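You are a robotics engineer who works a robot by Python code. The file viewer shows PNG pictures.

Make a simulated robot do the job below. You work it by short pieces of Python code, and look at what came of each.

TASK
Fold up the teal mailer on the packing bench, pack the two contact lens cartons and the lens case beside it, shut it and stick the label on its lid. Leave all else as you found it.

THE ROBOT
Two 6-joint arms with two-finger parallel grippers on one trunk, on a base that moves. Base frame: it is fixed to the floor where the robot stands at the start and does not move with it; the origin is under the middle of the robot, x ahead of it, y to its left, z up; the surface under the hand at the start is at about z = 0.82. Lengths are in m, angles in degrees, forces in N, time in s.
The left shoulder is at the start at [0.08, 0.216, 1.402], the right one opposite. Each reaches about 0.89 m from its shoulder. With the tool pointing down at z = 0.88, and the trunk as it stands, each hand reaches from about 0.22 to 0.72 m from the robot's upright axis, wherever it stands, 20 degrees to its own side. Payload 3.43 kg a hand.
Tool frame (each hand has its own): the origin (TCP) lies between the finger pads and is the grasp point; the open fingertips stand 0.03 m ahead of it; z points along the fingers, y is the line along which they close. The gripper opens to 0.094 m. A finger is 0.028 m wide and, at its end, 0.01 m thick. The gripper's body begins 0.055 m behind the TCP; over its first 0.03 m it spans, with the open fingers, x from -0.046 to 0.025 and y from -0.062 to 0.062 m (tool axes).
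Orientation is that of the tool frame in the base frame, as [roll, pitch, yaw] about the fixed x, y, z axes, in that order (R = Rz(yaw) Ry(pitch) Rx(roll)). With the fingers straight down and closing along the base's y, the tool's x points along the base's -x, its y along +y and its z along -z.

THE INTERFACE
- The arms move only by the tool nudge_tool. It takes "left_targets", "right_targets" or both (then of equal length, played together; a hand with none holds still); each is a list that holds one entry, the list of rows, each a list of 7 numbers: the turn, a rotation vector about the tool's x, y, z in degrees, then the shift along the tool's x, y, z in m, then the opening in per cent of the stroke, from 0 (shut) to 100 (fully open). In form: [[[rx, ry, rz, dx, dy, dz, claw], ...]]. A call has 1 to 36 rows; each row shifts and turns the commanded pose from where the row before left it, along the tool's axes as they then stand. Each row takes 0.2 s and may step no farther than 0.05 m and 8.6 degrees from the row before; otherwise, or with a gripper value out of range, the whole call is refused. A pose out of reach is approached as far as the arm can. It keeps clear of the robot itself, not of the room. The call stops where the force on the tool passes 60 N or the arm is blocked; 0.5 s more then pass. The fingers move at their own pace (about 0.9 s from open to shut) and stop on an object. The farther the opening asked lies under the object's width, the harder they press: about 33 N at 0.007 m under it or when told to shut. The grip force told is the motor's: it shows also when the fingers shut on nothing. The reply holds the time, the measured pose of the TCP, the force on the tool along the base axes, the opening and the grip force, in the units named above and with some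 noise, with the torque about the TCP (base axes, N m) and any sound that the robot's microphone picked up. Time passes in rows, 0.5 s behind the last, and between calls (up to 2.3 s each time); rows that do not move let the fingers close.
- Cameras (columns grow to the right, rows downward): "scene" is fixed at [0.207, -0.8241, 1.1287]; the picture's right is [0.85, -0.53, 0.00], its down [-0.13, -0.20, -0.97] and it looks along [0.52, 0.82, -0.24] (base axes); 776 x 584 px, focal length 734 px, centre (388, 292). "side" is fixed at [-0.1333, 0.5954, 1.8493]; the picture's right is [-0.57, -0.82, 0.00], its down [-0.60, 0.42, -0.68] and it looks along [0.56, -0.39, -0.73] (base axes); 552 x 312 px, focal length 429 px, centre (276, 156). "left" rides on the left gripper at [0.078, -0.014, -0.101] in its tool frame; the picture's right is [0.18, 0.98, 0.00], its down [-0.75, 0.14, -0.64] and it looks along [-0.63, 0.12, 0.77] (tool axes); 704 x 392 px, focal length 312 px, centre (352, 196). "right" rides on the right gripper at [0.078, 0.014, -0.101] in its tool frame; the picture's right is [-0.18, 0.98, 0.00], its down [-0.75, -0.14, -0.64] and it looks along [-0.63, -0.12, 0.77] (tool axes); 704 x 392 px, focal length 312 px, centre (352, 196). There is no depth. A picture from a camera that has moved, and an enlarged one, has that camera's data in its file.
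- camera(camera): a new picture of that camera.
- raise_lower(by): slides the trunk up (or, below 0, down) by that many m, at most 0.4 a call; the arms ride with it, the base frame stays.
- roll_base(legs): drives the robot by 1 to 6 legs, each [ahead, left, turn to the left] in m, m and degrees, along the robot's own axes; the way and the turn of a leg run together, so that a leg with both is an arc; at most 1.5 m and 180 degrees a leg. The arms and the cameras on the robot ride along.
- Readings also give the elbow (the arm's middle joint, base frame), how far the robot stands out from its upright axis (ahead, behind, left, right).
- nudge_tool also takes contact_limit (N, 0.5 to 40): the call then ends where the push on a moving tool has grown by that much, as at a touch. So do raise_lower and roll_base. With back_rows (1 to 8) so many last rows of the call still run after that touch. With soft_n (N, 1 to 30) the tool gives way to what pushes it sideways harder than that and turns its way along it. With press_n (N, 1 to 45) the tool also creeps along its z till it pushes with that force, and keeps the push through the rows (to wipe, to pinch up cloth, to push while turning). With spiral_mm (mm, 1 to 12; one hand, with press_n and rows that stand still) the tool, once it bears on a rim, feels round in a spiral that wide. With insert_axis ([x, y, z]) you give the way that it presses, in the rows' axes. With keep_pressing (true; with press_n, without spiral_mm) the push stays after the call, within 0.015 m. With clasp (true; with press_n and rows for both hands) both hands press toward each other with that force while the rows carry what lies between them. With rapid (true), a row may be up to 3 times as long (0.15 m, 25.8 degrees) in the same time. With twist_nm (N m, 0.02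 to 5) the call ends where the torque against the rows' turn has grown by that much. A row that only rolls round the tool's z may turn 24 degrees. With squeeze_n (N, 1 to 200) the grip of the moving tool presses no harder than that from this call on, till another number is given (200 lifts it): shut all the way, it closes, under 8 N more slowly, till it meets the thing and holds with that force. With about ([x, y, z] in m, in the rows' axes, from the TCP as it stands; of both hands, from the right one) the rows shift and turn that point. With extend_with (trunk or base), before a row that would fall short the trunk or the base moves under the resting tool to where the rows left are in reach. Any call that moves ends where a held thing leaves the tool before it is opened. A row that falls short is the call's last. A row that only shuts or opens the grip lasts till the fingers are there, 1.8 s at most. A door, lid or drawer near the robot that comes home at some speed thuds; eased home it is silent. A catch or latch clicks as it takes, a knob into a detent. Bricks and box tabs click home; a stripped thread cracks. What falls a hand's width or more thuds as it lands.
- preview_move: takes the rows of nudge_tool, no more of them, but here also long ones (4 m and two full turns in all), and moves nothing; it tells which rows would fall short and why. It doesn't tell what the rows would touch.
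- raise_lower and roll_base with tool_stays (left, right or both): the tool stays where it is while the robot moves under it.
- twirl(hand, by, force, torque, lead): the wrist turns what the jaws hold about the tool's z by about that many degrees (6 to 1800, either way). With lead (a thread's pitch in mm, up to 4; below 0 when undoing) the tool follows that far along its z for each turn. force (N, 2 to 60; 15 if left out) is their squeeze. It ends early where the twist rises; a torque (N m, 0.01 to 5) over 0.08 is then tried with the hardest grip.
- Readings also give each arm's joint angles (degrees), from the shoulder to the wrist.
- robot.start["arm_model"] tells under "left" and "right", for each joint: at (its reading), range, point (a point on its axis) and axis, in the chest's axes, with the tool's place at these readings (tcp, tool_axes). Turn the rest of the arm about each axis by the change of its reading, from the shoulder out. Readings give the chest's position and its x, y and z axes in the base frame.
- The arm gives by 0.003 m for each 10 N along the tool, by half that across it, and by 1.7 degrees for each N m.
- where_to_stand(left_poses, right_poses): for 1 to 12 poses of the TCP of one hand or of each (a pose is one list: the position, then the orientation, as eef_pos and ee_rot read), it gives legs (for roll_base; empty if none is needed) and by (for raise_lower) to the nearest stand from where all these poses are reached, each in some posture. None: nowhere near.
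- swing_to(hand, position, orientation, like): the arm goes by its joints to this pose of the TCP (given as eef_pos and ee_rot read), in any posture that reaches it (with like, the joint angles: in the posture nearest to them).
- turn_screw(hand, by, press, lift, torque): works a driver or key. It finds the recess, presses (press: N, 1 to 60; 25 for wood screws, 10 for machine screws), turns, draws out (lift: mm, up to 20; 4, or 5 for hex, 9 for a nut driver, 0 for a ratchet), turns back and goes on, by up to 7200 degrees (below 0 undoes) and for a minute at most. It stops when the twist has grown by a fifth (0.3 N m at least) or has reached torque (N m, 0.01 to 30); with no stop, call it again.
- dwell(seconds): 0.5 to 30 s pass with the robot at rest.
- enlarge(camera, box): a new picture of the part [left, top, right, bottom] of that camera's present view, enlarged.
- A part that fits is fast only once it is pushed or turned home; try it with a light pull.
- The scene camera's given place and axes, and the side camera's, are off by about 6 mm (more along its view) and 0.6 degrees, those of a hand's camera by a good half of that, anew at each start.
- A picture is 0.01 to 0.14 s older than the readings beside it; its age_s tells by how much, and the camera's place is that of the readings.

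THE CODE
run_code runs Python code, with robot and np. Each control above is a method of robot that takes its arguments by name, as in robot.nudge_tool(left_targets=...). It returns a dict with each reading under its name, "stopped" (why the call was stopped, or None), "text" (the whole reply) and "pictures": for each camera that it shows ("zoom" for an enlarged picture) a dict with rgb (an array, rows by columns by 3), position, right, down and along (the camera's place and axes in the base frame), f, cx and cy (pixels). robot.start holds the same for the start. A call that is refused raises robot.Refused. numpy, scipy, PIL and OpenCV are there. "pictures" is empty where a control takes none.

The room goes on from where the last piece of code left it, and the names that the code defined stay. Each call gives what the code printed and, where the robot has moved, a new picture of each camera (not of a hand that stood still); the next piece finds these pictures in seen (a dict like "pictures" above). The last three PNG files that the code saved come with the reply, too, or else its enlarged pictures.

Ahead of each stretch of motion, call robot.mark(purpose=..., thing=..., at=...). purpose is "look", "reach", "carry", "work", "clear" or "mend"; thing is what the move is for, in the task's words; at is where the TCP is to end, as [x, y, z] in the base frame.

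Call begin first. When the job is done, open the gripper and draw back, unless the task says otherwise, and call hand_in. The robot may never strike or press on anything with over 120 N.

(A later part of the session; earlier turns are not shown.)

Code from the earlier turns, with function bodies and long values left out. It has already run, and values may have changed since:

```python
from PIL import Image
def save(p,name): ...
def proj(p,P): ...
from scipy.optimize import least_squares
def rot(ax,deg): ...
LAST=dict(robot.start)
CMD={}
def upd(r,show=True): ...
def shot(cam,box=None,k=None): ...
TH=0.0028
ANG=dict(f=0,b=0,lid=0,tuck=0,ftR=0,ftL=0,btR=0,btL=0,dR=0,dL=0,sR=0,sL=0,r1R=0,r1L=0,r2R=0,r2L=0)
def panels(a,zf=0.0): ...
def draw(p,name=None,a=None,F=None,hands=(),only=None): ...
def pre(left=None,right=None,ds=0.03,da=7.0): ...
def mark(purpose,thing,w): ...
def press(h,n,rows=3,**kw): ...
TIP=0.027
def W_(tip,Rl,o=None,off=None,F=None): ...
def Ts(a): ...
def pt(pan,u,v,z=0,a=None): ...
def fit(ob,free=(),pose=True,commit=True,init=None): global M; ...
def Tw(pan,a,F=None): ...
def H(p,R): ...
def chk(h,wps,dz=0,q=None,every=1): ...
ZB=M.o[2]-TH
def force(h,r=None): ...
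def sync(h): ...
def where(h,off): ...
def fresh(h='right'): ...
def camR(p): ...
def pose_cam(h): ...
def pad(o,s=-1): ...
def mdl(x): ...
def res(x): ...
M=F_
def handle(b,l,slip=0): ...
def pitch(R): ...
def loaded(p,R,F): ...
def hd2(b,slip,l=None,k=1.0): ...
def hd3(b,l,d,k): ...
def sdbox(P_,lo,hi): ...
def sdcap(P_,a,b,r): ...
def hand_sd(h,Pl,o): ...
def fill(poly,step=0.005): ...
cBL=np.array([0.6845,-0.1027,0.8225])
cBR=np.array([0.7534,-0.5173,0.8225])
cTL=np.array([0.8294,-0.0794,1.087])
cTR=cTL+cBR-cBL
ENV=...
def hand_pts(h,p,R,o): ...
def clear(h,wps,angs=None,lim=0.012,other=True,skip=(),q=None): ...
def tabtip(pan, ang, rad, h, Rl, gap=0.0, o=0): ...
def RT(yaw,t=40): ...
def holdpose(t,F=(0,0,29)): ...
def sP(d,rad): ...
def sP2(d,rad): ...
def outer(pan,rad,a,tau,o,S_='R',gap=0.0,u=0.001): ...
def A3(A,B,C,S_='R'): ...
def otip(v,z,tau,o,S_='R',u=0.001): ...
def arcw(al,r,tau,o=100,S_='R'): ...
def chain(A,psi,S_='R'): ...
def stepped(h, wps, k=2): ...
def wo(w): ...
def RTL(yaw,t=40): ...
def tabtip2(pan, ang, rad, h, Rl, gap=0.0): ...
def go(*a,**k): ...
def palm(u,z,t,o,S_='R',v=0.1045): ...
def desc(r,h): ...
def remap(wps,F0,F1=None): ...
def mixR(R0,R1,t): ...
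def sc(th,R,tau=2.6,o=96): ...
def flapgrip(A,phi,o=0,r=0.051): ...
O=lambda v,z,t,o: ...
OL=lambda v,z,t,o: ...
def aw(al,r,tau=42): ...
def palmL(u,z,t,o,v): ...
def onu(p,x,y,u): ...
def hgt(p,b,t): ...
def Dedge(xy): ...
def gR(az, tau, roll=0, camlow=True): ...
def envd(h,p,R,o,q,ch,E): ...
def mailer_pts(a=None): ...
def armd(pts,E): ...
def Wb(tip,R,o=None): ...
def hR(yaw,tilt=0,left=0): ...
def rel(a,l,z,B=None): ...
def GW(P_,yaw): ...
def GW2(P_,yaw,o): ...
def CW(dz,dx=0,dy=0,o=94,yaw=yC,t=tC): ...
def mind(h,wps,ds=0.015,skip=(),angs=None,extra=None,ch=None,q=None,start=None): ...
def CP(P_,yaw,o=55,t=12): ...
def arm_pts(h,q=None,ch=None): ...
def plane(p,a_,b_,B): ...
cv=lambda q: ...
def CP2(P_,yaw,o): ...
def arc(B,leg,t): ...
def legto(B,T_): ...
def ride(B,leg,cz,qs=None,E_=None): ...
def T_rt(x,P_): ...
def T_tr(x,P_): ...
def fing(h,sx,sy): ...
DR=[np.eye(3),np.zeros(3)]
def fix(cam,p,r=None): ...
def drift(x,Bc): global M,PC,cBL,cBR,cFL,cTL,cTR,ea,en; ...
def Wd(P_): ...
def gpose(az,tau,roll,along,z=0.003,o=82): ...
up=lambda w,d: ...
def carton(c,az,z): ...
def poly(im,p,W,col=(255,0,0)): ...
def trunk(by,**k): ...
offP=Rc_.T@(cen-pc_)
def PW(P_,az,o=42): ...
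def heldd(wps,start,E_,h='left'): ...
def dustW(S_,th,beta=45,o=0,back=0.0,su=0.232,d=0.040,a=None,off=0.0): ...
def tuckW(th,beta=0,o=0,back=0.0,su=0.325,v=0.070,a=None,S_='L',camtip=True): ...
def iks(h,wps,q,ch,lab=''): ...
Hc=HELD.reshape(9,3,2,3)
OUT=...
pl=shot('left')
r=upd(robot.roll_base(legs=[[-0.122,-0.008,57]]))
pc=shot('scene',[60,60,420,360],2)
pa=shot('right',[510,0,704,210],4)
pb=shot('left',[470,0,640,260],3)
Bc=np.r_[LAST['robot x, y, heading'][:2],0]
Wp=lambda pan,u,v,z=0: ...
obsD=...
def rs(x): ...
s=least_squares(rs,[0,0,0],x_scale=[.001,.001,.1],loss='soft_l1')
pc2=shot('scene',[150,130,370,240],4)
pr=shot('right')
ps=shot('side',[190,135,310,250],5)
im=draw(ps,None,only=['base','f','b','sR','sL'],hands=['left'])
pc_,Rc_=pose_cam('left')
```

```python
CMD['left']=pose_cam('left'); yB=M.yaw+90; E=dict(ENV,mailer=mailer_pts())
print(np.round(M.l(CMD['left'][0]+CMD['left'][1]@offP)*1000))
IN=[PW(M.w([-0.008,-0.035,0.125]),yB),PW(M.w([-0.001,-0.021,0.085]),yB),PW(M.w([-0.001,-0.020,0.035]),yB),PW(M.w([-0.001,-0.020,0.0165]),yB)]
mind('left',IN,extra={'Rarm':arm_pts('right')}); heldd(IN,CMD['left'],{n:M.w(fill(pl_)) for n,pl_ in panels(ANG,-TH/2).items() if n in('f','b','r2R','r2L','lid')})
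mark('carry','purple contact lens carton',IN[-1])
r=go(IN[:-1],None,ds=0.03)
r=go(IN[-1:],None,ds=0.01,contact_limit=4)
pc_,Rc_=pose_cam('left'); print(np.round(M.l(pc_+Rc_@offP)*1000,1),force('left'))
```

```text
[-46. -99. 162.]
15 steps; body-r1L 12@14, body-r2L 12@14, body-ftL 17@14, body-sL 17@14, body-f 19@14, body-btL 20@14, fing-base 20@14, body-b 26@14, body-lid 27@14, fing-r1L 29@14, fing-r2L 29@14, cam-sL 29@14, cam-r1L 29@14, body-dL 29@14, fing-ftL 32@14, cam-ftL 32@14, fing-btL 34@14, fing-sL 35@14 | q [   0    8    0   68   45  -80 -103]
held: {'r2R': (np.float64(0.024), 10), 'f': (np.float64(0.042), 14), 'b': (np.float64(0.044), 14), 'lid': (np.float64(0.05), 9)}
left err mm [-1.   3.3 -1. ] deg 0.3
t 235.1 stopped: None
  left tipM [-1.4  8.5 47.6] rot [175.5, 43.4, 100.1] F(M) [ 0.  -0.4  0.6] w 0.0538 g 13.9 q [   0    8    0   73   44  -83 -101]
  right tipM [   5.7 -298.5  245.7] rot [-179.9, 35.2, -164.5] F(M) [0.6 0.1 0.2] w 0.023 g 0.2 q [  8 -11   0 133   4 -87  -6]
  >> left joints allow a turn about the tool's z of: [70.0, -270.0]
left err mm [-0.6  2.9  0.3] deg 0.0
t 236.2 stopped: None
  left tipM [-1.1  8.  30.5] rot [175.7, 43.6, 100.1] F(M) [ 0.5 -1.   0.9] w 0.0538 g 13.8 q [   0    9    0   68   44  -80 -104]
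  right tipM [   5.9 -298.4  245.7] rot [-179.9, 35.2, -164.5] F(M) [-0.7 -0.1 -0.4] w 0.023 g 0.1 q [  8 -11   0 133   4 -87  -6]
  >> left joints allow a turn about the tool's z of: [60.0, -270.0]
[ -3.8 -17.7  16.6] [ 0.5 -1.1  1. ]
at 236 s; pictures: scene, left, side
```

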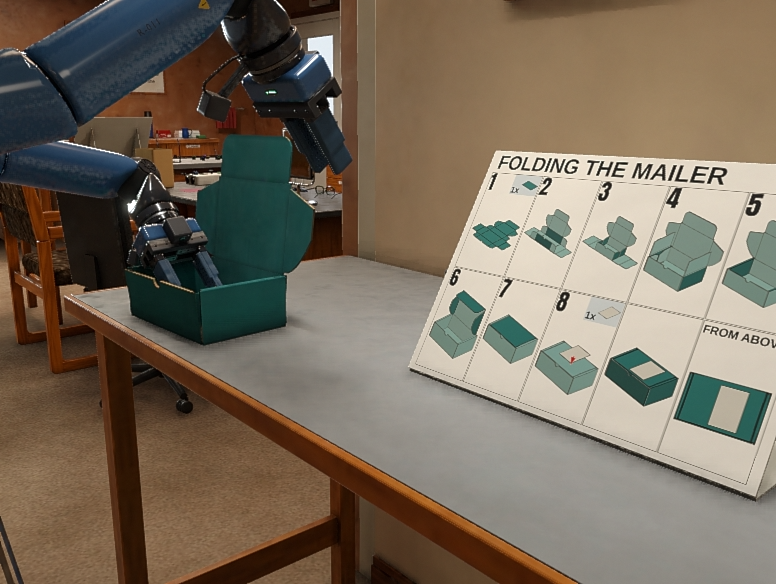

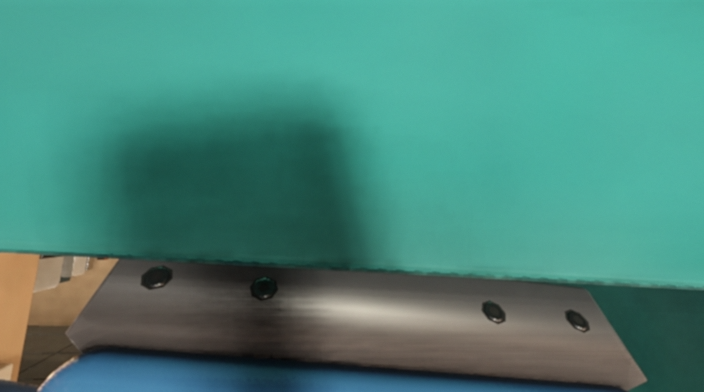

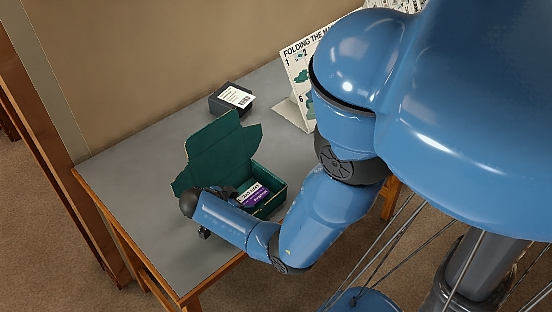

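```python
w=PW(M.w([-0.001,-0.020,0.015]),yB)
r=go([w,(w[0],w[1],72)],None,allow=True)
mark('clear','purple contact lens carton',w)
oP=26
c=CMD['left']; Rl0=M.R.T@c[1]; t0_=M.l(c[0]+c[1]@[0,0,TIP])
LD=[W_(t0_+[0,0.008,0.03],Rl0,72),W_([0.0,0.06,0.11],Rl0,60),W_([0.025,0.15,0.195],mixR(Rl0,M.R.T@dustW('L',ANG['dL'])[1],0.6),35),W_([0.07,0.195,0.228],M.R.T@dustW('L',ANG['dL'])[1],oP),dustW('L',ANG['dL'],45,oP,0.06),dustW('L',ANG['dL'],45,oP,0.04)]
Rr0=M.R.T@CMD['right'][1]; Rr1=M.R.T@dustW('R',ANG['dR'])[1]
RD=[W_([0.04,-0.26,0.25],mixR(Rr0,Rr1,0.45),oP),W_([0.085,-0.21,0.235],mixR(Rr0,Rr1,0.9),oP),dustW('R',ANG['dR'],45,oP,0.06),dustW('R',ANG['dR'],45,oP,0.04)]
mind('left',LD); mind('right',RD); pre(LD,RD,ds=0.035)
```

```text
left err mm [0.9 3.8 0.6] deg 0.0
t 237.7 stopped: None
  left tipM [ 0.4  8.9 29.3] rot [175.7, 43.6, 100.1] F(M) [-0.3  0.6 -0.1] w 0.0679 g 0.1 q [   0    9    0   68   45  -80 -104]
  right tipM [   5.8 -298.5  245.7] rot [-179.9, 35.2, -164.5] F(M) [-0.3 -1.   0.2] w 0.023 g 0.1 q [  8 -11   0 133   4 -87  -6]
  >> left joints allow a turn about the tool's z of: [60.0, -270.0]
IK fail 16 [  18.   18.    0.   85.   45. -115.  -93.]
IK fail 17 [  19.   20.    0.   82.   45. -115.  -92.]
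IK fail 18 [  19.   23.    0.   80.   45. -115.  -92.]
IK fail 19 [  20.   25.    0.   77.   45. -115.  -92.]
IK fail 20 [  20.   28.    0.   74.   45. -115.  -92.]
IK fail 21 [  21.   31.    0.   70.   45. -115.  -92.]
IK fail 22 [  20.   32.    0.   67.   44. -115.  -93.]
27 steps; body-r1L 16@0, body-r2L 16@0, fing-dL 16@26, body-f 20@0, body-ftL 21@0, body-sL 21@0, body-btL 24@0, fing-f 24@0, fing-b 27@0, body-lid 28@0, fing-r1L 28@0, fing-r2L 28@0, fing-base 28@0, body-b 29@0, fing-lid 30@2, body-dL 30@0, fing-ftL 32@0, cam-r1L 32@0, cam-sL 32@0, fing-sL 34@0, fing-btL 35@0 | q [  17   33    0   60   43 -110  -96]
25 steps; fing-dR 16@24 | q [   8   21    0   79   46 -104  -77]
15 rows: left hand would fall short: row 9, 10, 11, 12 (row 9: joint 5 at its end (1 is at the shoulder); short by 0.006 m and 0.0 degrees; another posture of the arm reaches the last pose; with extend_with the robot looks for a place from which the rows are in reach)
at 238 s; pictures: scene, left, side
```

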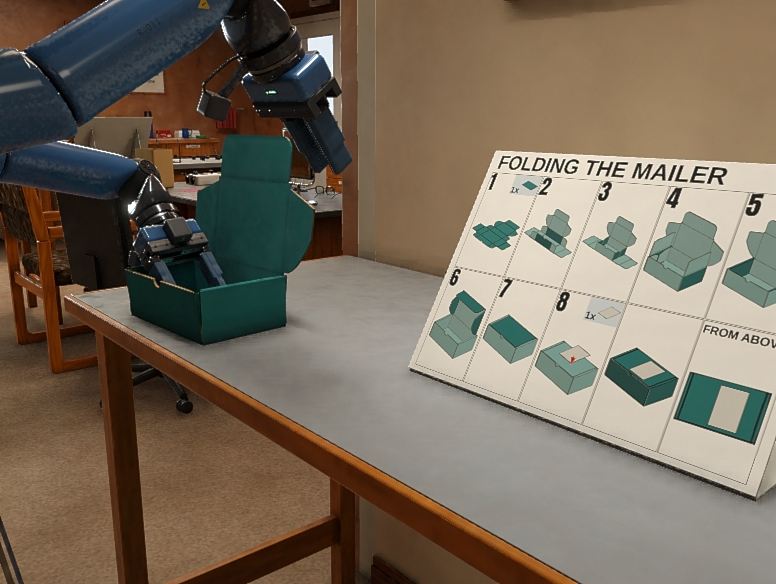

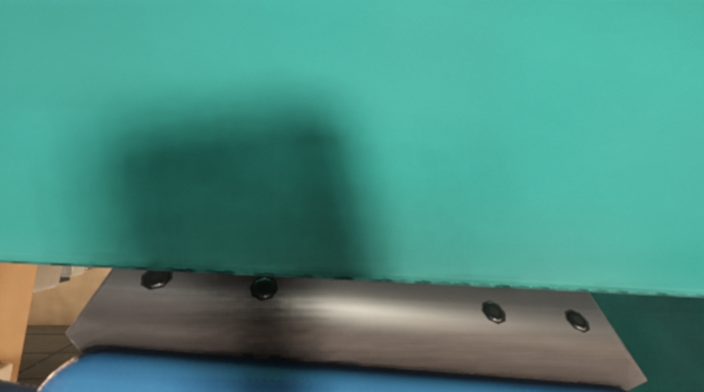

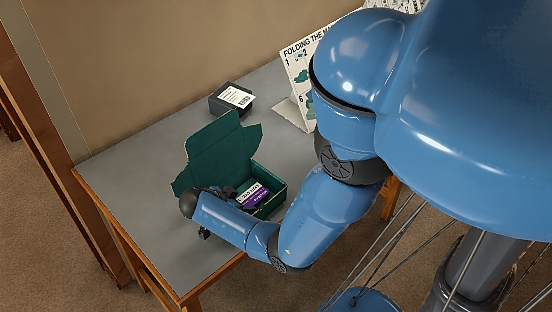

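```python
BE=48
def dW(S_,th,o=0,**k): return dustW(S_,th,BE,o,**k)
Rl1=M.R.T@dW('L',ANG['dL'])[1]; Rr1=M.R.T@dW('R',ANG['dR'])[1]
LD=[W_(t0_+[0,0.008,0.03],Rl0,72),W_([0.0,0.06,0.105],rot([0,0,1],5)@Rl0,60),W_([0.02,0.14,0.145],rot([0,0,1],10)@Rl0,40),W_([0.055,0.195,0.16],mixR(rot([0,0,1],10)@Rl0,Rl1,0.5),oP),dW('L',ANG['dL'],oP,d=0.10),dW('L',ANG['dL'],oP,d=0.085)]
RD=[W_([0.04,-0.26,0.215],mixR(Rr0,Rr1,0.5),oP),dW('R',ANG['dR'],oP,d=0.105,back=0.005),dW('R',ANG['dR'],oP,d=0.085)]
mind('left',LD); mind('right',RD); pre(LD,RD,ds=0.035)
ths=[1,20,40,60,80,100,120,136]
oth=dW('R',ANG['dR'],3)
clear('left',[dW('L',t,3) for t in ths],[dict(dL=t) for t in ths],lim=0.025,other=oth,skip=('dL',))
```

```text
24 steps; body-r1L 16@0, body-r2L 16@0, fing-dL 16@23, body-f 20@0, body-ftL 21@0, body-sL 21@0, body-btL 24@0, fing-f 24@0, fing-b 27@0, body-lid 28@0, fing-r1L 28@0, fing-r2L 28@0, fing-base 28@0, body-b 29@0, fing-lid 30@2, body-dL 30@0, fing-ftL 32@0, cam-r1L 32@0, cam-sL 32@0, fing-sL 34@0, fing-btL 35@0 | q [  19   35    0   49   43 -107 -103]
24 steps; fing-dR 16@23 | q [  11   20    0   74   48 -101  -83]
13 rows: every row is in reach
0 q [  15   31    0   55   45 -105  -98]  low 156 
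1 q [ 16  18   0  79  46 -99 -79]  low 158 
2 q [ 14   6   0  96  41 -88 -60]  low 161 
3 q [  7  -3   0 107  28 -75 -38]  low 163 
4 q [ -5  -7   0 113   6 -66  -7]  low 164 
5 q [-19  -5   0 111 -19 -70  26]  low 164 
6 q [-28   2   0 102 -35 -82  52]  low 163 fing-lid 21
7 q [-32  10   0  91 -42 -93  67]  low 161 fing-lid 13, body-tuck 17
at 238 s; pictures: scene, side
```

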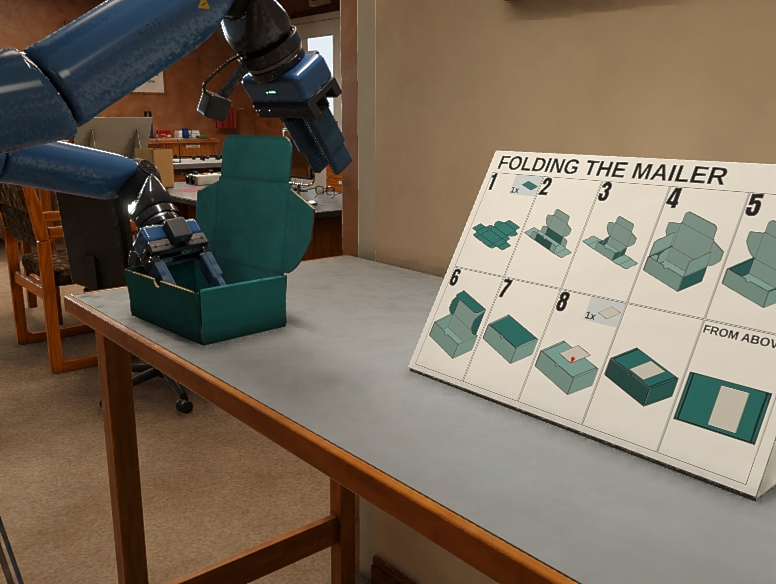

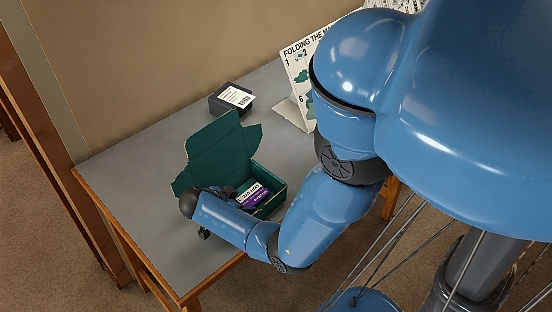

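```python
mark('reach','mailer lid side flaps',dW('L',ANG['dL']))
r=go(LD,RD,ds=0.035,squeeze_n=200)
pl=shot('left'); draw(pl,'a.png',hands=['left'],only=['dL','lid','tuck','b','sL'])
pr=shot('right'); draw(pr,'b.png',hands=['right'],only=['dR','lid','tuck','b','sR'])
ps=shot('side',[150,95,310,255],4); save(ps,'c.png')
```

```text
left err mm [-0.4  3.5 -0.2] deg 0.2
right err mm [0.  0.2 1.3] deg 0.3
t 241.5 stopped: None
  left tipM [ 87.8 185.5 160.2] rot [-167.6, 47.0, 113.3] F(M) [1.3 0.5 0.7] w 0.0248 g 0.0 q [  20   35    0   49   43 -107 -103]
  right tipM [  82.5 -181.5  162.6] rot [167.8, 46.6, -91.2] F(M) [ 0.2  1.1 -1.3] w 0.024 g 0.1 q [  11   20    0   74   48 -101  -83]
  >> left joints allow a turn about the tool's z of: [60.0, -270.0] | right joints allow a turn about the tool's z of: [250.0, -80.0]
at 242 s; pictures: scene, right, left, side, a.png, b.png, c.png
```

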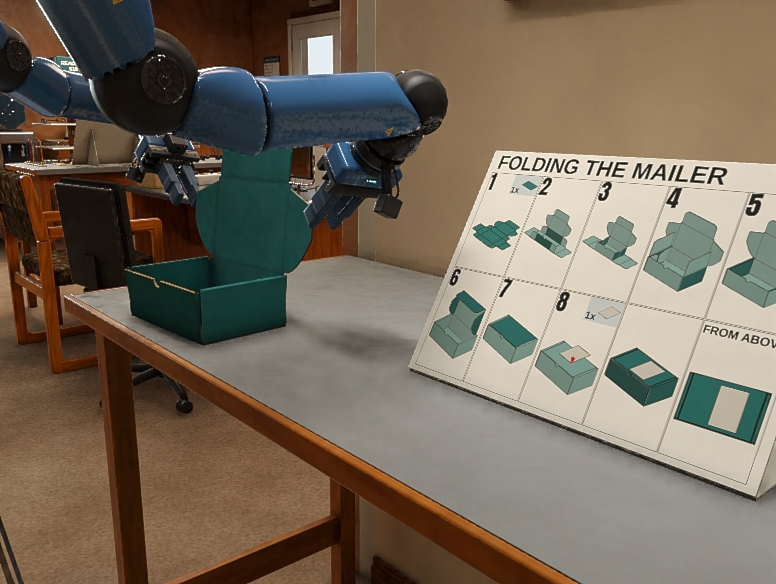

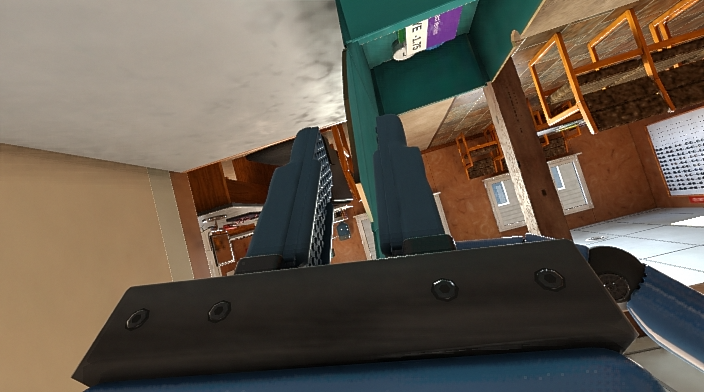

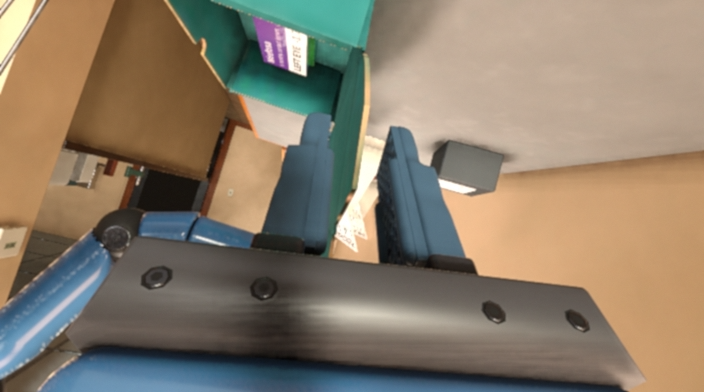

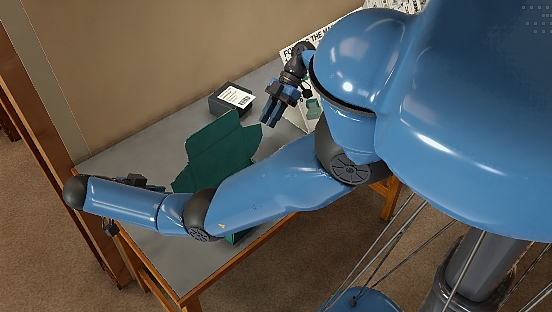

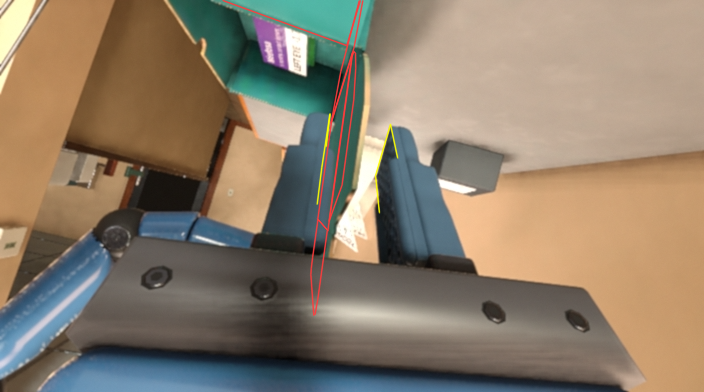

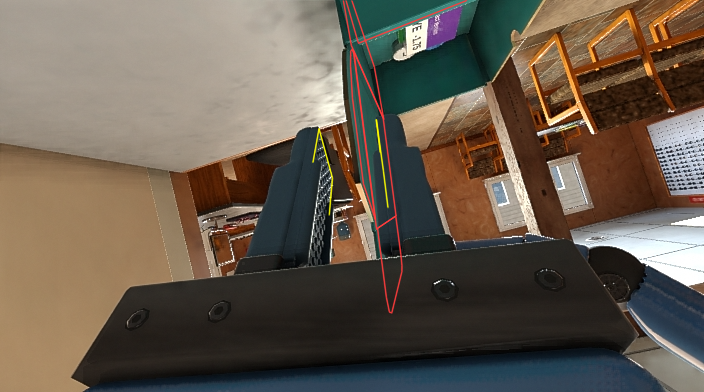

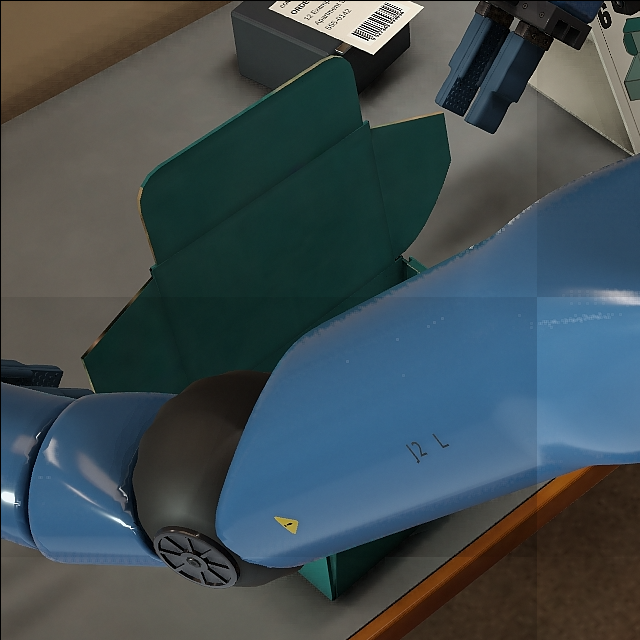

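```python
pa=shot('left',[300,20,410,260],3); pb=shot('right',[310,20,420,260],3)
ia=draw(pa,None,only=['dL']); ib=draw(pb,None,only=['dR'])
Image.fromarray(np.hstack([ia,ib])).save('a.png')
for p_,pan,s_ in((pa,'dL',1),(pb,'dR',-1)): print([np.round(proj(p_,Wp(pan,u_,s_*v_,z_))[0]) for u_,v_ in((0.202,0.1625),(0.248,0.1625)) for z_ in(0,-TH)])
```

```text
[array([161., 238.]), array([177., 241.]), array([126., 495.]), array([142., 498.])]
[array([127., 234.]), array([112., 236.]), array([160., 492.]), array([145., 494.])]
at 242 s; pictures: a.png
```

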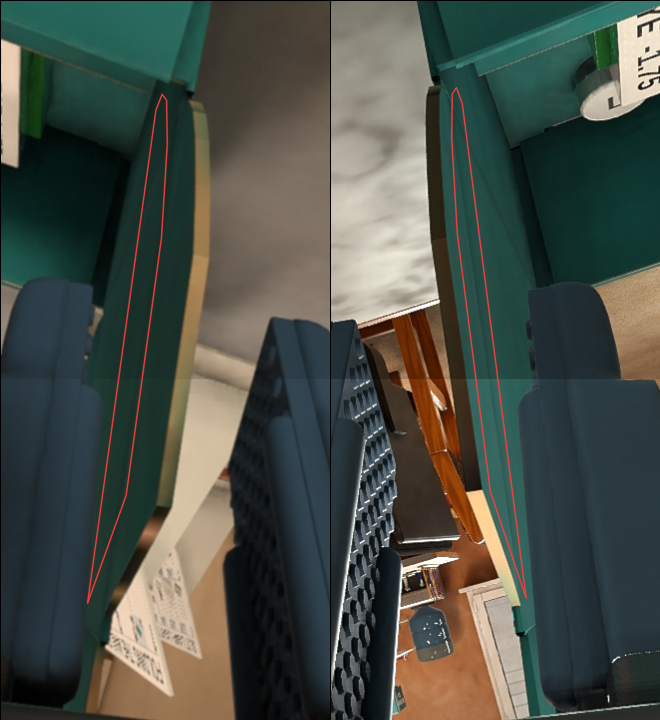

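```python
ob=[(pa,'dL',(0.202,0.1625,0),(193,252)),(pa,'dL',(0.248,0.1625,0),(157,507)),(pa,'dL',(0.270,0.097,0),(101,622)),(pa,'b',(0.142,0.1045,-TH),(195,84)),
(pb,'dR',(0.202,-0.1625,0),(115,240)),(pb,'dR',(0.248,-0.1625,0),(152,490)),(pb,'dR',(0.270,-0.097,0),(193,604)),(pb,'b',(0.142,-0.1045,-TH),(101,78))]
F,a=fit(ob,free=['lid','dL','dR'])
for h in('left','right'): CMD[h]=pose_cam(h)
Lp=[dW('L',ANG['dL'],oP,d=0.065),dW('L',ANG['dL'],oP),dW('L',ANG['dL'],0)]
Rp=[dW('R',ANG['dR'],oP,d=0.065),dW('R',ANG['dR'],oP),dW('R',ANG['dR'],0)]
r=go(Lp,Rp,ds=0.02,squeeze_n=20)
pl=shot('left'); draw(pl,'a.png',hands=['left'],only=['dL'])
pc2=shot('scene',[150,130,370,300],4); draw(pc2,'b.png',hands=['left','right'],only=['dR','dL','lid','tuck'])
```

```text
pose [0.5419 0.2488 0.8253] 12.35 shift [4.1 1.4 0. ] {'lid': -1.9, 'dL': 0.2, 'dR': 4.0}
res mm [ 0.3 -0.6 -0.1 -0.4  0.1 -3.4  0.2  0.7  0.1 -0.4 -0.1  0.7 -0.2 -0.9  0.2  0.2]
left err mm [0.4 3.5 1.4] deg 0.4
right err mm [ 0.3 -3.2 -0.7] deg 0.3
t 244.8 stopped: None
  left tipM [ 88.5 140.4 162. ] rot [-168.5, 47.7, 110.8] F(M) [0.3 3.  1.1] w 0.0025 g 20.4 q [  15   33    0   52   45 -106 -100]
  right tipM [  85.8 -140.2  160. ] rot [168.7, 46.6, -90.0] F(M) [ 0.4 -2.9 -0.6] w 0.0019 g 20.6 q [  6  20   0  74  48 -97 -81]
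  >> left joints allow a turn about the tool's z of: [70.0, -270.0] | right joints allow a turn about the tool's z of: [250.0, -90.0]
at 245 s; pictures: scene, right, left, side, a.png, b.png
```

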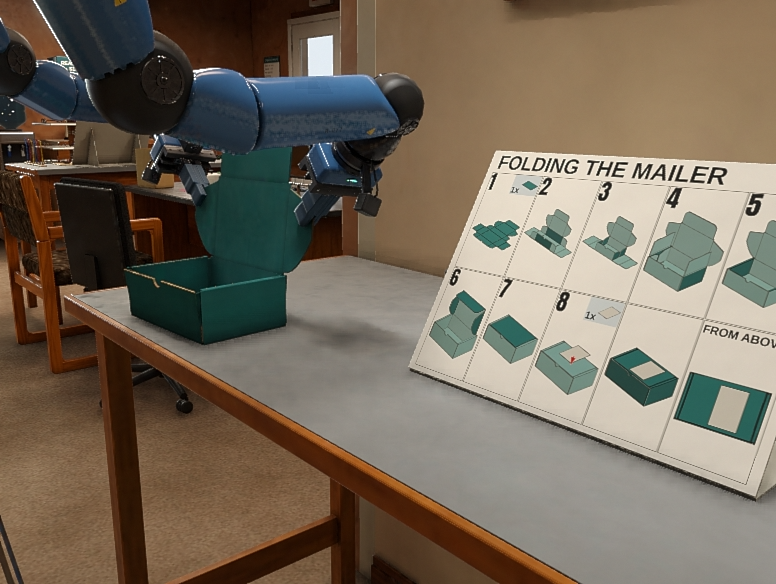

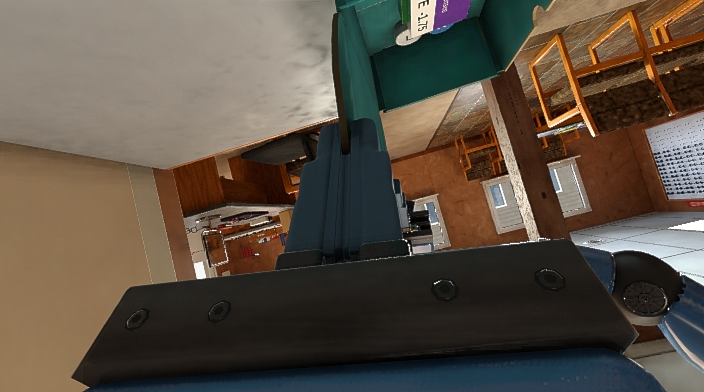

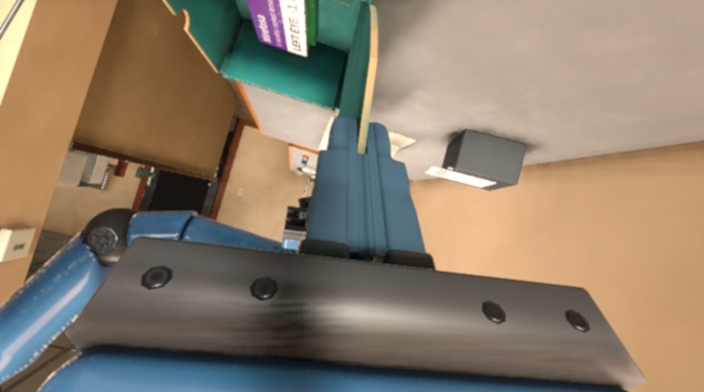

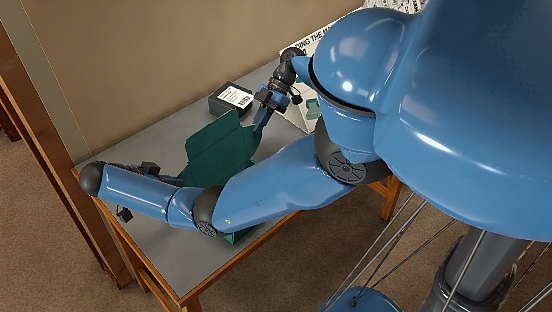

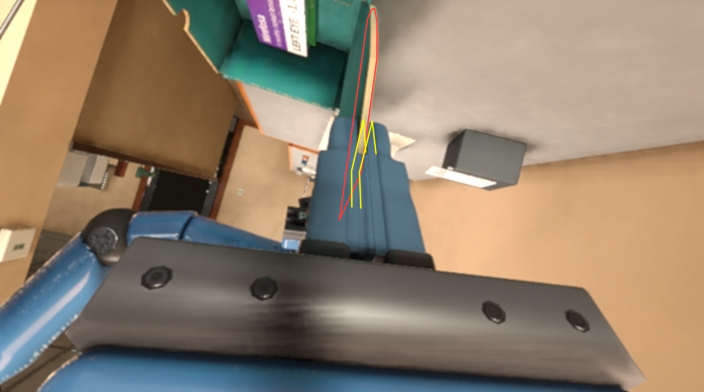

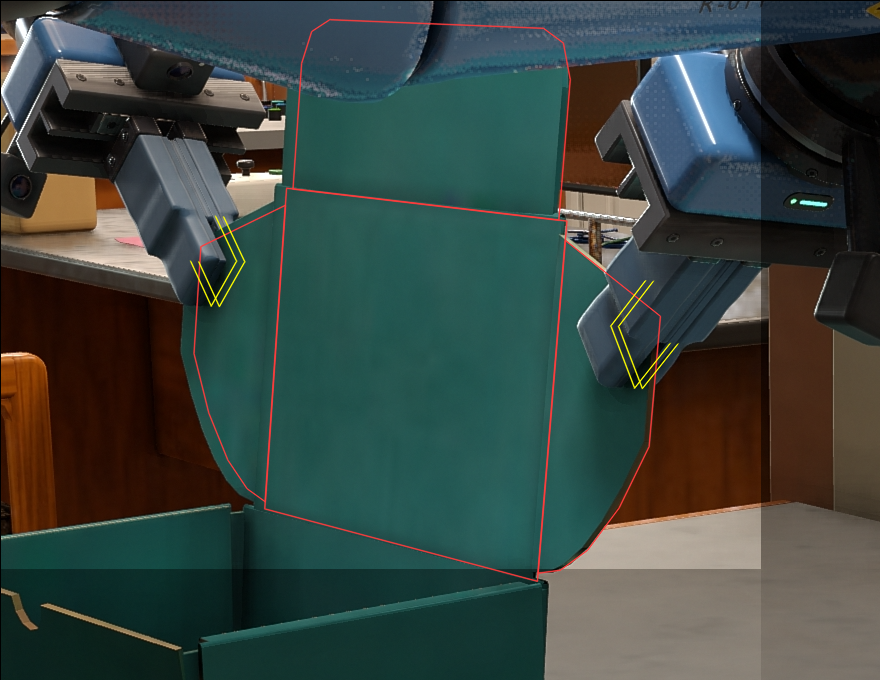

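```python
def inpanel(h,pan):
    p,R=pose_cam(h); X=np.linalg.inv(Ts(ANG)[pan])@np.r_[M.l(p+R@[0,0,TIP]),1]; return X[:3]
XL=inpanel('left','dL'); print(XL)
CMD['left']=pose_cam('left')
FL=[dW('L',t,0,su=XL[0],d=XL[1]-0.097) for t in list(np.arange(8,137,8))+[137]]
mark('work','mailer lid left flap',FL[-1])
r=go(FL+[FL[-1]],None,ds=0.03,da=8.3)
pl=shot('left'); draw(pl,'a.png',dict(ANG,dL=137),hands=['left'],only=['dL','lid','b'])
pc2=shot('scene',[110,130,370,350],3); draw(pc2,'b.png',dict(ANG,dL=137),only=['dR','dL','lid','tuck','f','sR'])
```

```text
[0.23371969 0.14039594 0.00134849]
left err mm [ 5.4 -1.6  0.3] deg 0.3
t 248.9 stopped: None
  left tipM [ 64.6  63.8 166.4] rot [172.2, 42.7, -126.0] F(M) [-2.   3.2  6. ] w 0.0025 g 20.8 q [-32  12   0  89 -43 -92  68]
  right tipM [  85.1 -138.6  160.3] rot [168.9, 46.7, -90.1] F(M) [ 0.1 -2.7  0.1] w 0.0019 g 20.5 q [  6  20   0  74  48 -96 -81]
  >> left joints allow a turn about the tool's z of: [240.0, -100.0]
at 249 s; pictures: scene, left, side, a.png, b.png
```

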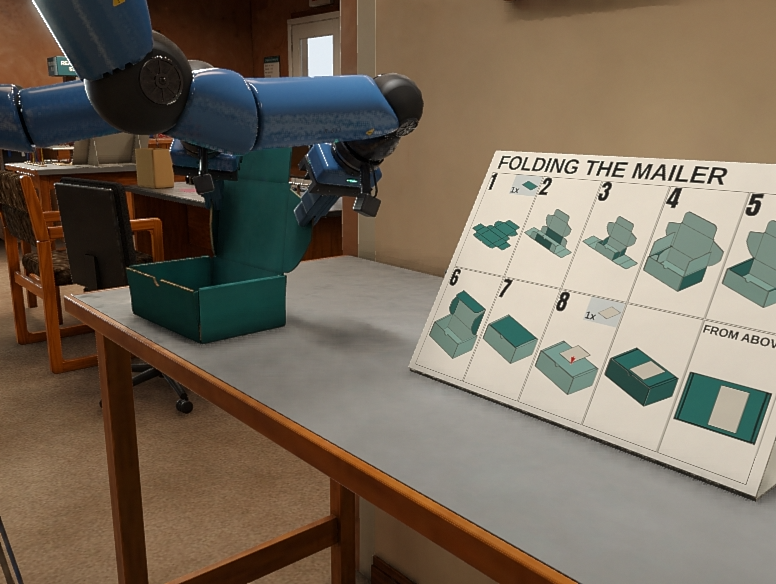

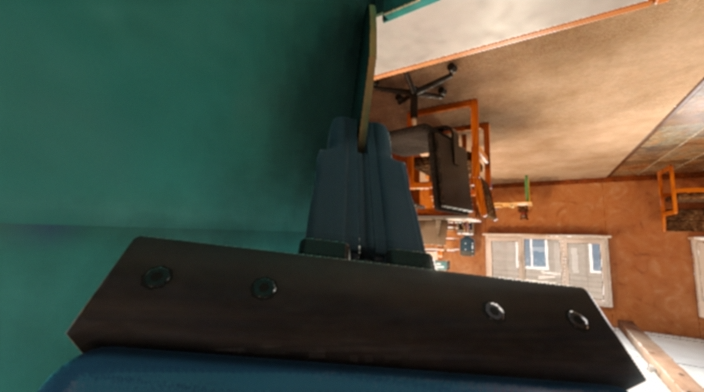

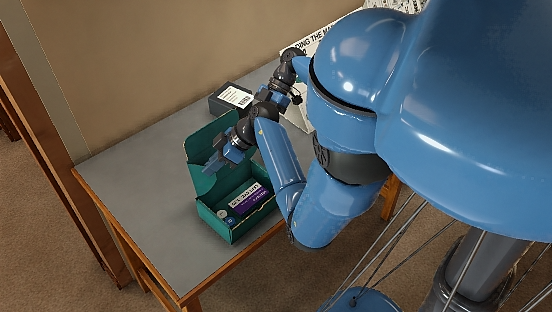

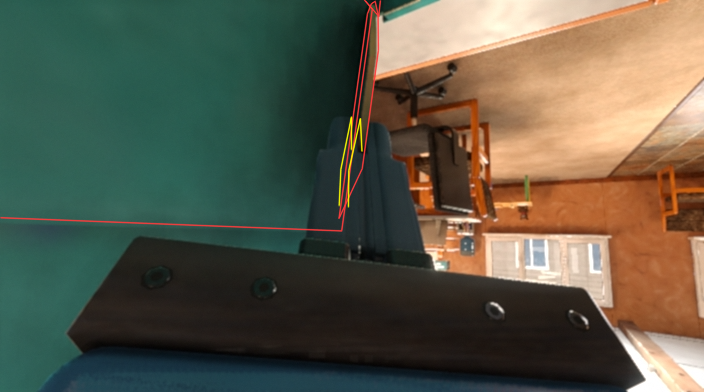

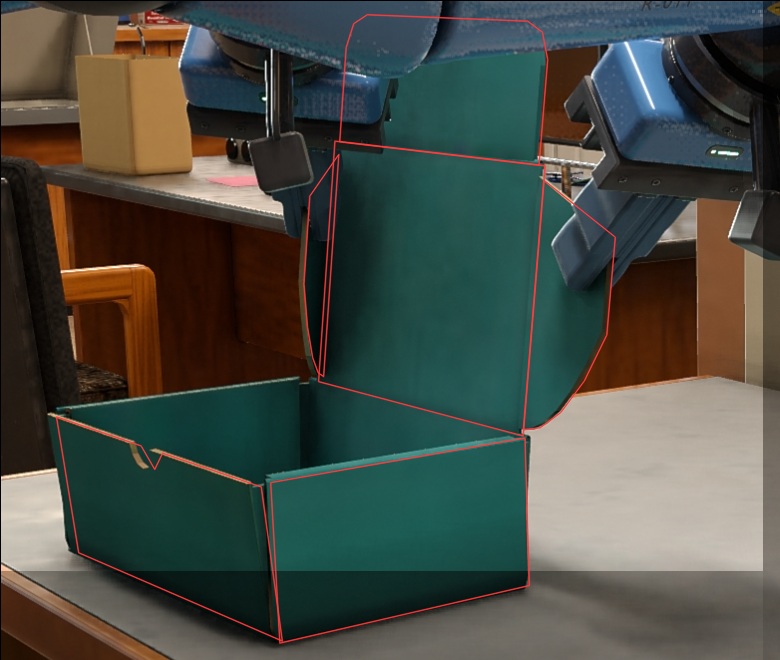

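```python
LEAN=19; oH=64
def holdL(dz=0,dv=0,u=-0.008,o=oH): return W_([u,0.1020+dv,0.0775+dz],RTL(90,LEAN),o,(-0.014,0,TIP))
print(np.round(M.R.T@holdL()[1],2))
kw=dict(su=XL[0],d=XL[1]-0.097)
BK=[dW('L',t,0,**kw) for t in(129,121,113,105)]+[dW('L',97,12,**kw),dW('L',92,26,**kw)]
R92=M.R.T@BK[-1][1]; Rh=RTL(90,LEAN)
OUTL=[dW('L',91,26,back=0.025,**kw),dW('L',91,26,back=0.05,**kw),W_([-0.02,0.125,0.185],mixR(R92,Rh,0.35),35),W_([-0.022,0.14,0.14],mixR(R92,Rh,0.75),55),holdL(0.03,0.010,-0.012),holdL(0.010,0.001)]
q=mind('left',BK,skip=('dL',)); mind('left',OUTL,angs=dict(dL=90),start=BK[-1][:2],q=q); pre(BK+OUTL,None,ds=0.03,da=8.3)
ths=[20,60,100,120,133]
clear('right',[dW('R',t,3) for t in ths],[dict(dR=t,dL=90) for t in ths],lim=0.03,other=holdL(),skip=('dR',))
```

```text
[[-0.    1.    0.  ]
 [ 0.95  0.   -0.33]
 [-0.33  0.   -0.95]]
12 steps; fing-lid 18@0, body-tuck 24@0, fing-tuck 32@0 | q [-13  -7   0 112  -9 -66  13]
30 steps; fing-dL 4@0, fing-r1L 11@29, fing-sL 11@29, fing-r2L 13@29, fing-btL 14@29, fing-ftL 15@29, body-dL 22@29, fing-f 31@29 | q [  4   7   0  88  19 -98 -95]
21 rows: every row is in reach
0 q [  4  10   0  89  45 -88 -65]  low 158 
1 q [-12  -5   0 109  14 -65 -14]  low 162 
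2 q [-35   2   0 102 -31 -77  48]  low 164 fing-lid 28
3 q [-41  12   0  89 -40 -90  68]  low 162 fing-lid 21
4 q [-42  20   0  77 -43 -97  80]  low 161 fing-lid 15, body-tuck 22
at 249 s; pictures: scene, side
```

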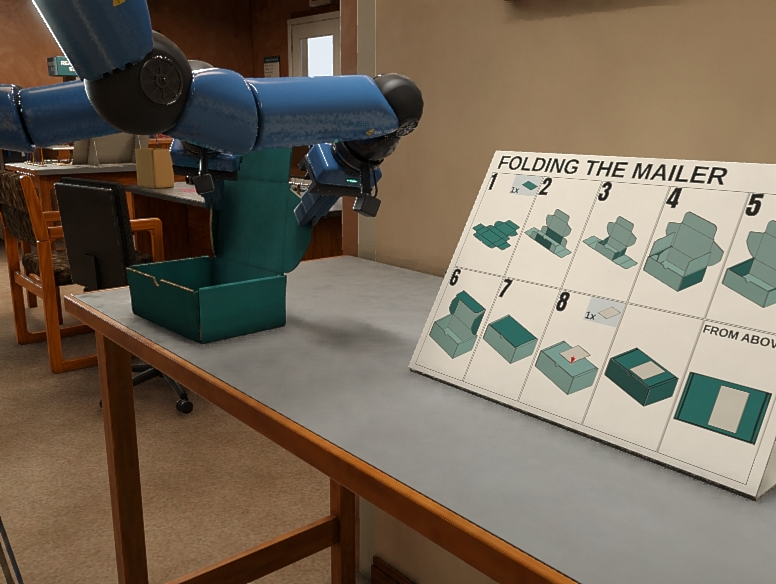

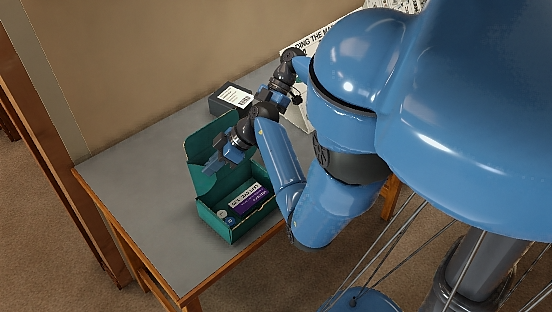

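```python
mark('clear','mailer lid left flap',OUTL[1])
r=go(BK+[BK[-1]],None,ds=0.03,da=8.3,allow=True)
mark('reach','mailer left wall (hold down)',holdL())
r=go(OUTL,None,ds=0.03,da=8.3)
ANG['dL']=90
pl=shot('left'); draw(pl,'a.png',hands=['left'],only=['dL','sL','r2L','f','b'])
pc2=shot('scene',[110,130,370,350],3); draw(pc2,'b.png',only=['dR','dL','lid','tuck','f','sR'],hands=['left'])
pr=shot('right'); draw(pr,'c.png',only=['dL','sL','f'],hands=['left'])
```

```text
left err mm [ 3.6  0.6 -1.7] deg 0.3
t 251.2 stopped: None
  left tipM [ 49.2  96.  166.2] rot [179.7, 40.4, -166.2] F(M) [0.6 0.3 0. ] w 0.0242 g 0.0 q [-13  -7   0 112  -8 -66  12]
  right tipM [  86.7 -139.1  159.4] rot [168.7, 46.7, -90.1] F(M) [-0.3  0.2  0.5] w 0.0019 g 20.6 q [  6  20   0  74  48 -97 -80]
  >> left joints allow a turn about the tool's z of: [180.0, -160.0]
left err mm [4.9 1.3 0.7] deg 0.3
t 254.7 stopped: None
  left tipM [ -3.2 117.5  83.7] rot [-179.9, 19.0, 102.1] F(M) [ 0.5  0.7 -0.2] w 0.0604 g 0.0 q [  4   8   0  88  19 -98 -95]
  right tipM [  86.4 -139.3  159.2] rot [168.7, 46.7, -90.1] F(M) [ 0.  -0.3  0.7] w 0.0019 g 20.5 q [  6  20   0  74  48 -97 -81]
  >> left joints allow a turn about the tool's z of: [70.0, -260.0]
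at 255 s; pictures: scene, left, side, a.png, b.png, c.png
```

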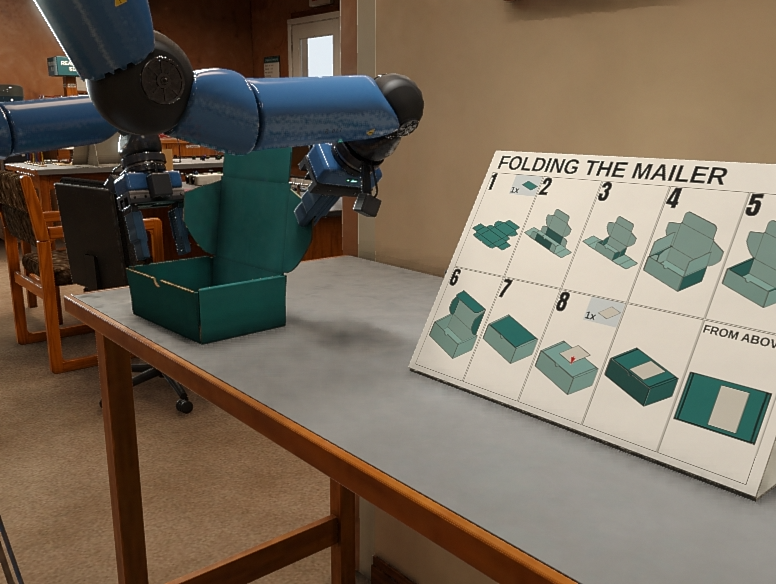

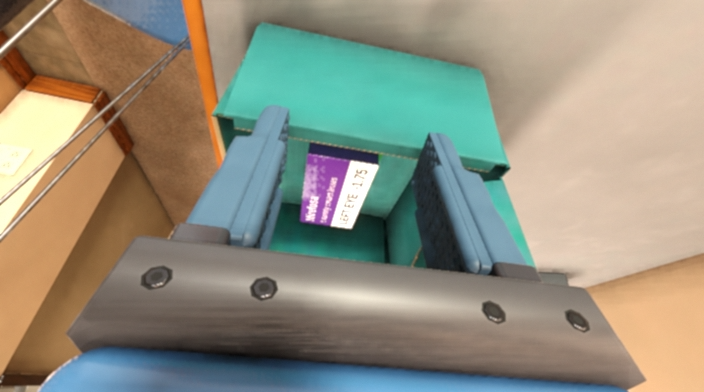

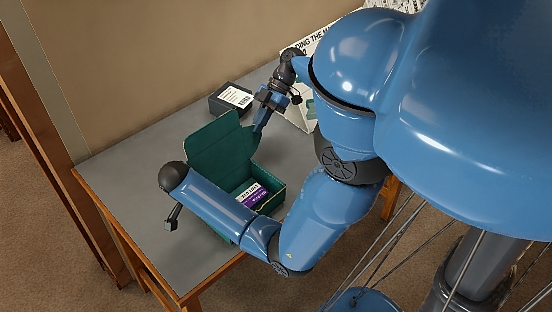

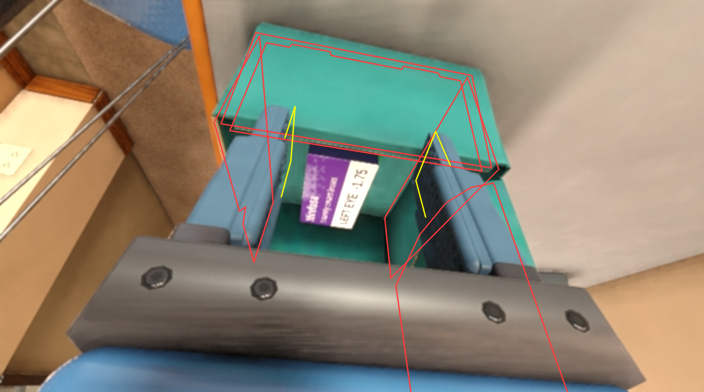

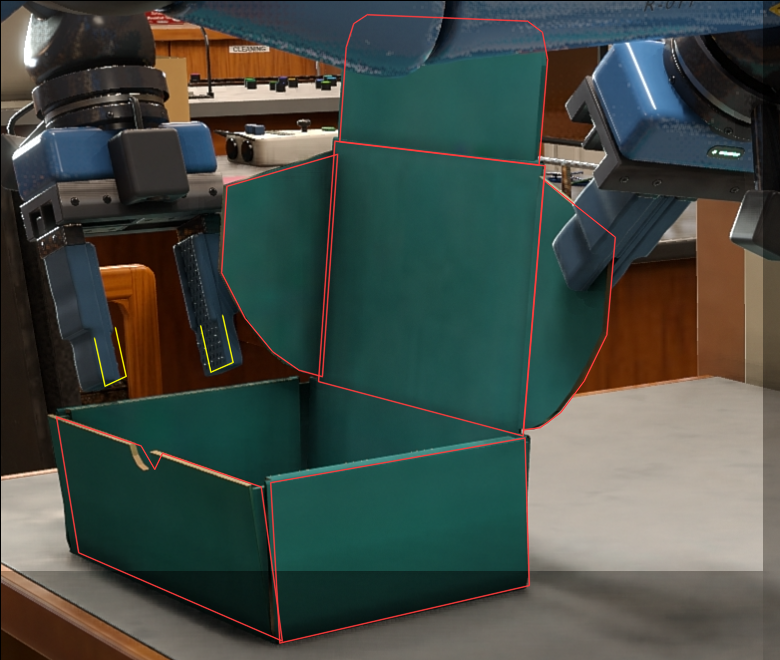

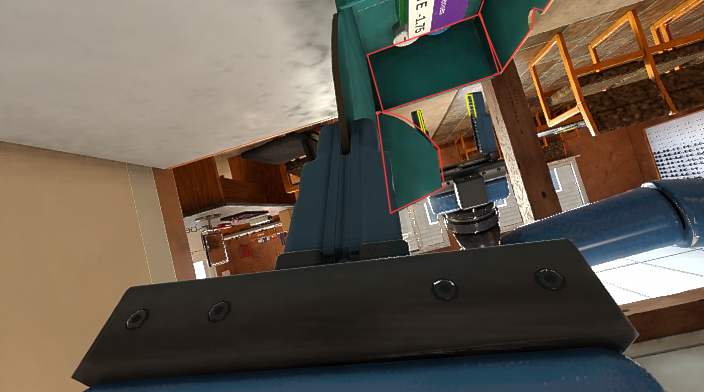

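```python
pa=shot('left',[200,10,530,200],3); save(pa,'a.png')
pc_,Rc_=pose_cam('left'); CMD['left']=(pc_,Rc_)
print(np.round(M.l(pc_+Rc_@[-0.014,0,TIP])*1000,1))
for nm,X in(('sL top near',Wp('sL',-0.0698,0.1816,-TH)),('sL top far',Wp('sL',0.0698,0.1816,-TH)),('bot near',Wp('sL',-0.0698,0.109,-TH)),('bot far',Wp('sL',0.0698,0.109,-TH))): print(nm,np.round(proj(pa,X)[0]))
```

```text
[ -5.5 102.8  87.6]
sL top near [ 62. 323.]
sL top far [882. 458.]
bot near [164.  59.]
bot far [823. 191.]
at 255 s; pictures: a.png
```

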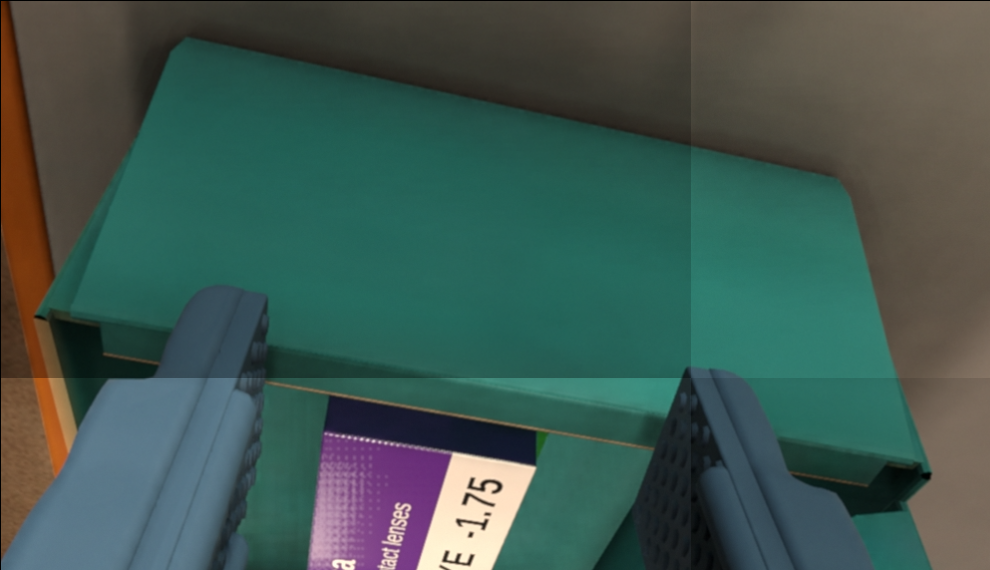

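```python
ob=[(pa,'sL',(-0.0698,0.1816,-TH),(72,312)),(pa,'sL',(0.0698,0.1816,-TH),(910,459)),(pa,'sL',(-0.0698,0.109,-TH),(182,42)),(pa,'sL',(0.0698,0.109,-TH),(840,179)),(pa,'r1L',(-0.066,0.1885,-TH),(104,354)),(pa,'r1L',(0.066,0.1885,-TH),(868,486))]
Mprev=M; F,a=fit(ob,free=['sL'],commit=False)
print('inner corner in fitted frame',np.round(F.l(pc_+Rc_@[-0.014,0,TIP])*1000,1),'wall top',np.round(pt('r1L',0,0.1885,-TH,a)*1000,1),np.round(pt('sL',0,0.1816,-TH,a)*1000,1))
```

```text
pose [0.5431 0.2528 0.8253] 11.85 shift [2.  3.6 0. ] {'sL': 90.3}
res mm [ 0.9 -0.5 -0.6 -1.2 -0.8 -0.1  0.7  0.5 -0.1  0.7 -0.   0.1]
inner corner in fitted frame [-8.4 99.1 87.6] wall top [  0.  101.7  76. ] [  0.  108.5  72.7]
at 255 s; pictures: none, as the robot has not moved
```

```python
w=(pc_+M.R@np.array([0,0.0022,-0.009]),Rc_,oH)
r=go([w],None)
ax=Rc_.T@np.array([0,0,-1.0])
r=press('left',26,rows=4,keep_pressing=True,insert_axis=[round(float(x),4) for x in ax])
pc_,Rc_=pose_cam('left')
pa=shot('left',[200,10,530,200],3); draw(pa,'a.png',F=F,hands=[],only=['sL','r1L'])
print('inner corner',np.round(F.l(pc_+Rc_@[-0.014,0,TIP])*1000,1))
pc2=shot('scene',[110,170,250,300],5); save(pc2,'b.png')
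```

```text
left err mm [ 0.2 -0.3  0.1] deg 0.1
t 255.2 stopped: None
  left tipM [ -5.3 118.   74.2] rot [-179.9, 19.0, 102.2] F(M) [-0.4 -0.8  0.3] w 0.0604 g 0.0 q [  4   8   0  86  19 -96 -96]
  right tipM [  86.4 -139.2  159.1] rot [168.7, 46.7, -90.1] F(M) [-0.6  0.1 -0.1] w 0.0019 g 20.1 q [  6  20   0  74  48 -97 -81]
  >> left joints allow a turn about the tool's z of: [70.0, -260.0]
t 256.2 stopped: None
  left tipM [ -3.1 118.9  73.2] rot [-179.8, 19.7, 102.1] F(M) [-3.3 -1.2 26.9] w 0.0605 g 0.9 q [  4   9   0  85  20 -96 -96]
  right tipM [  84.2 -138.2  159.9] rot [169.1, 46.6, -89.9] F(M) [ 1.6  1.4 -1. ] w 0.0019 g 20.4 q [  6  20   0  74  48 -96 -81]
  >> left joints allow a turn about the tool's z of: [70.0, -260.0]
inner corner [ -6.5 100.6  76.7]
at 256 s; pictures: scene, left, side, a.png, b.png
```

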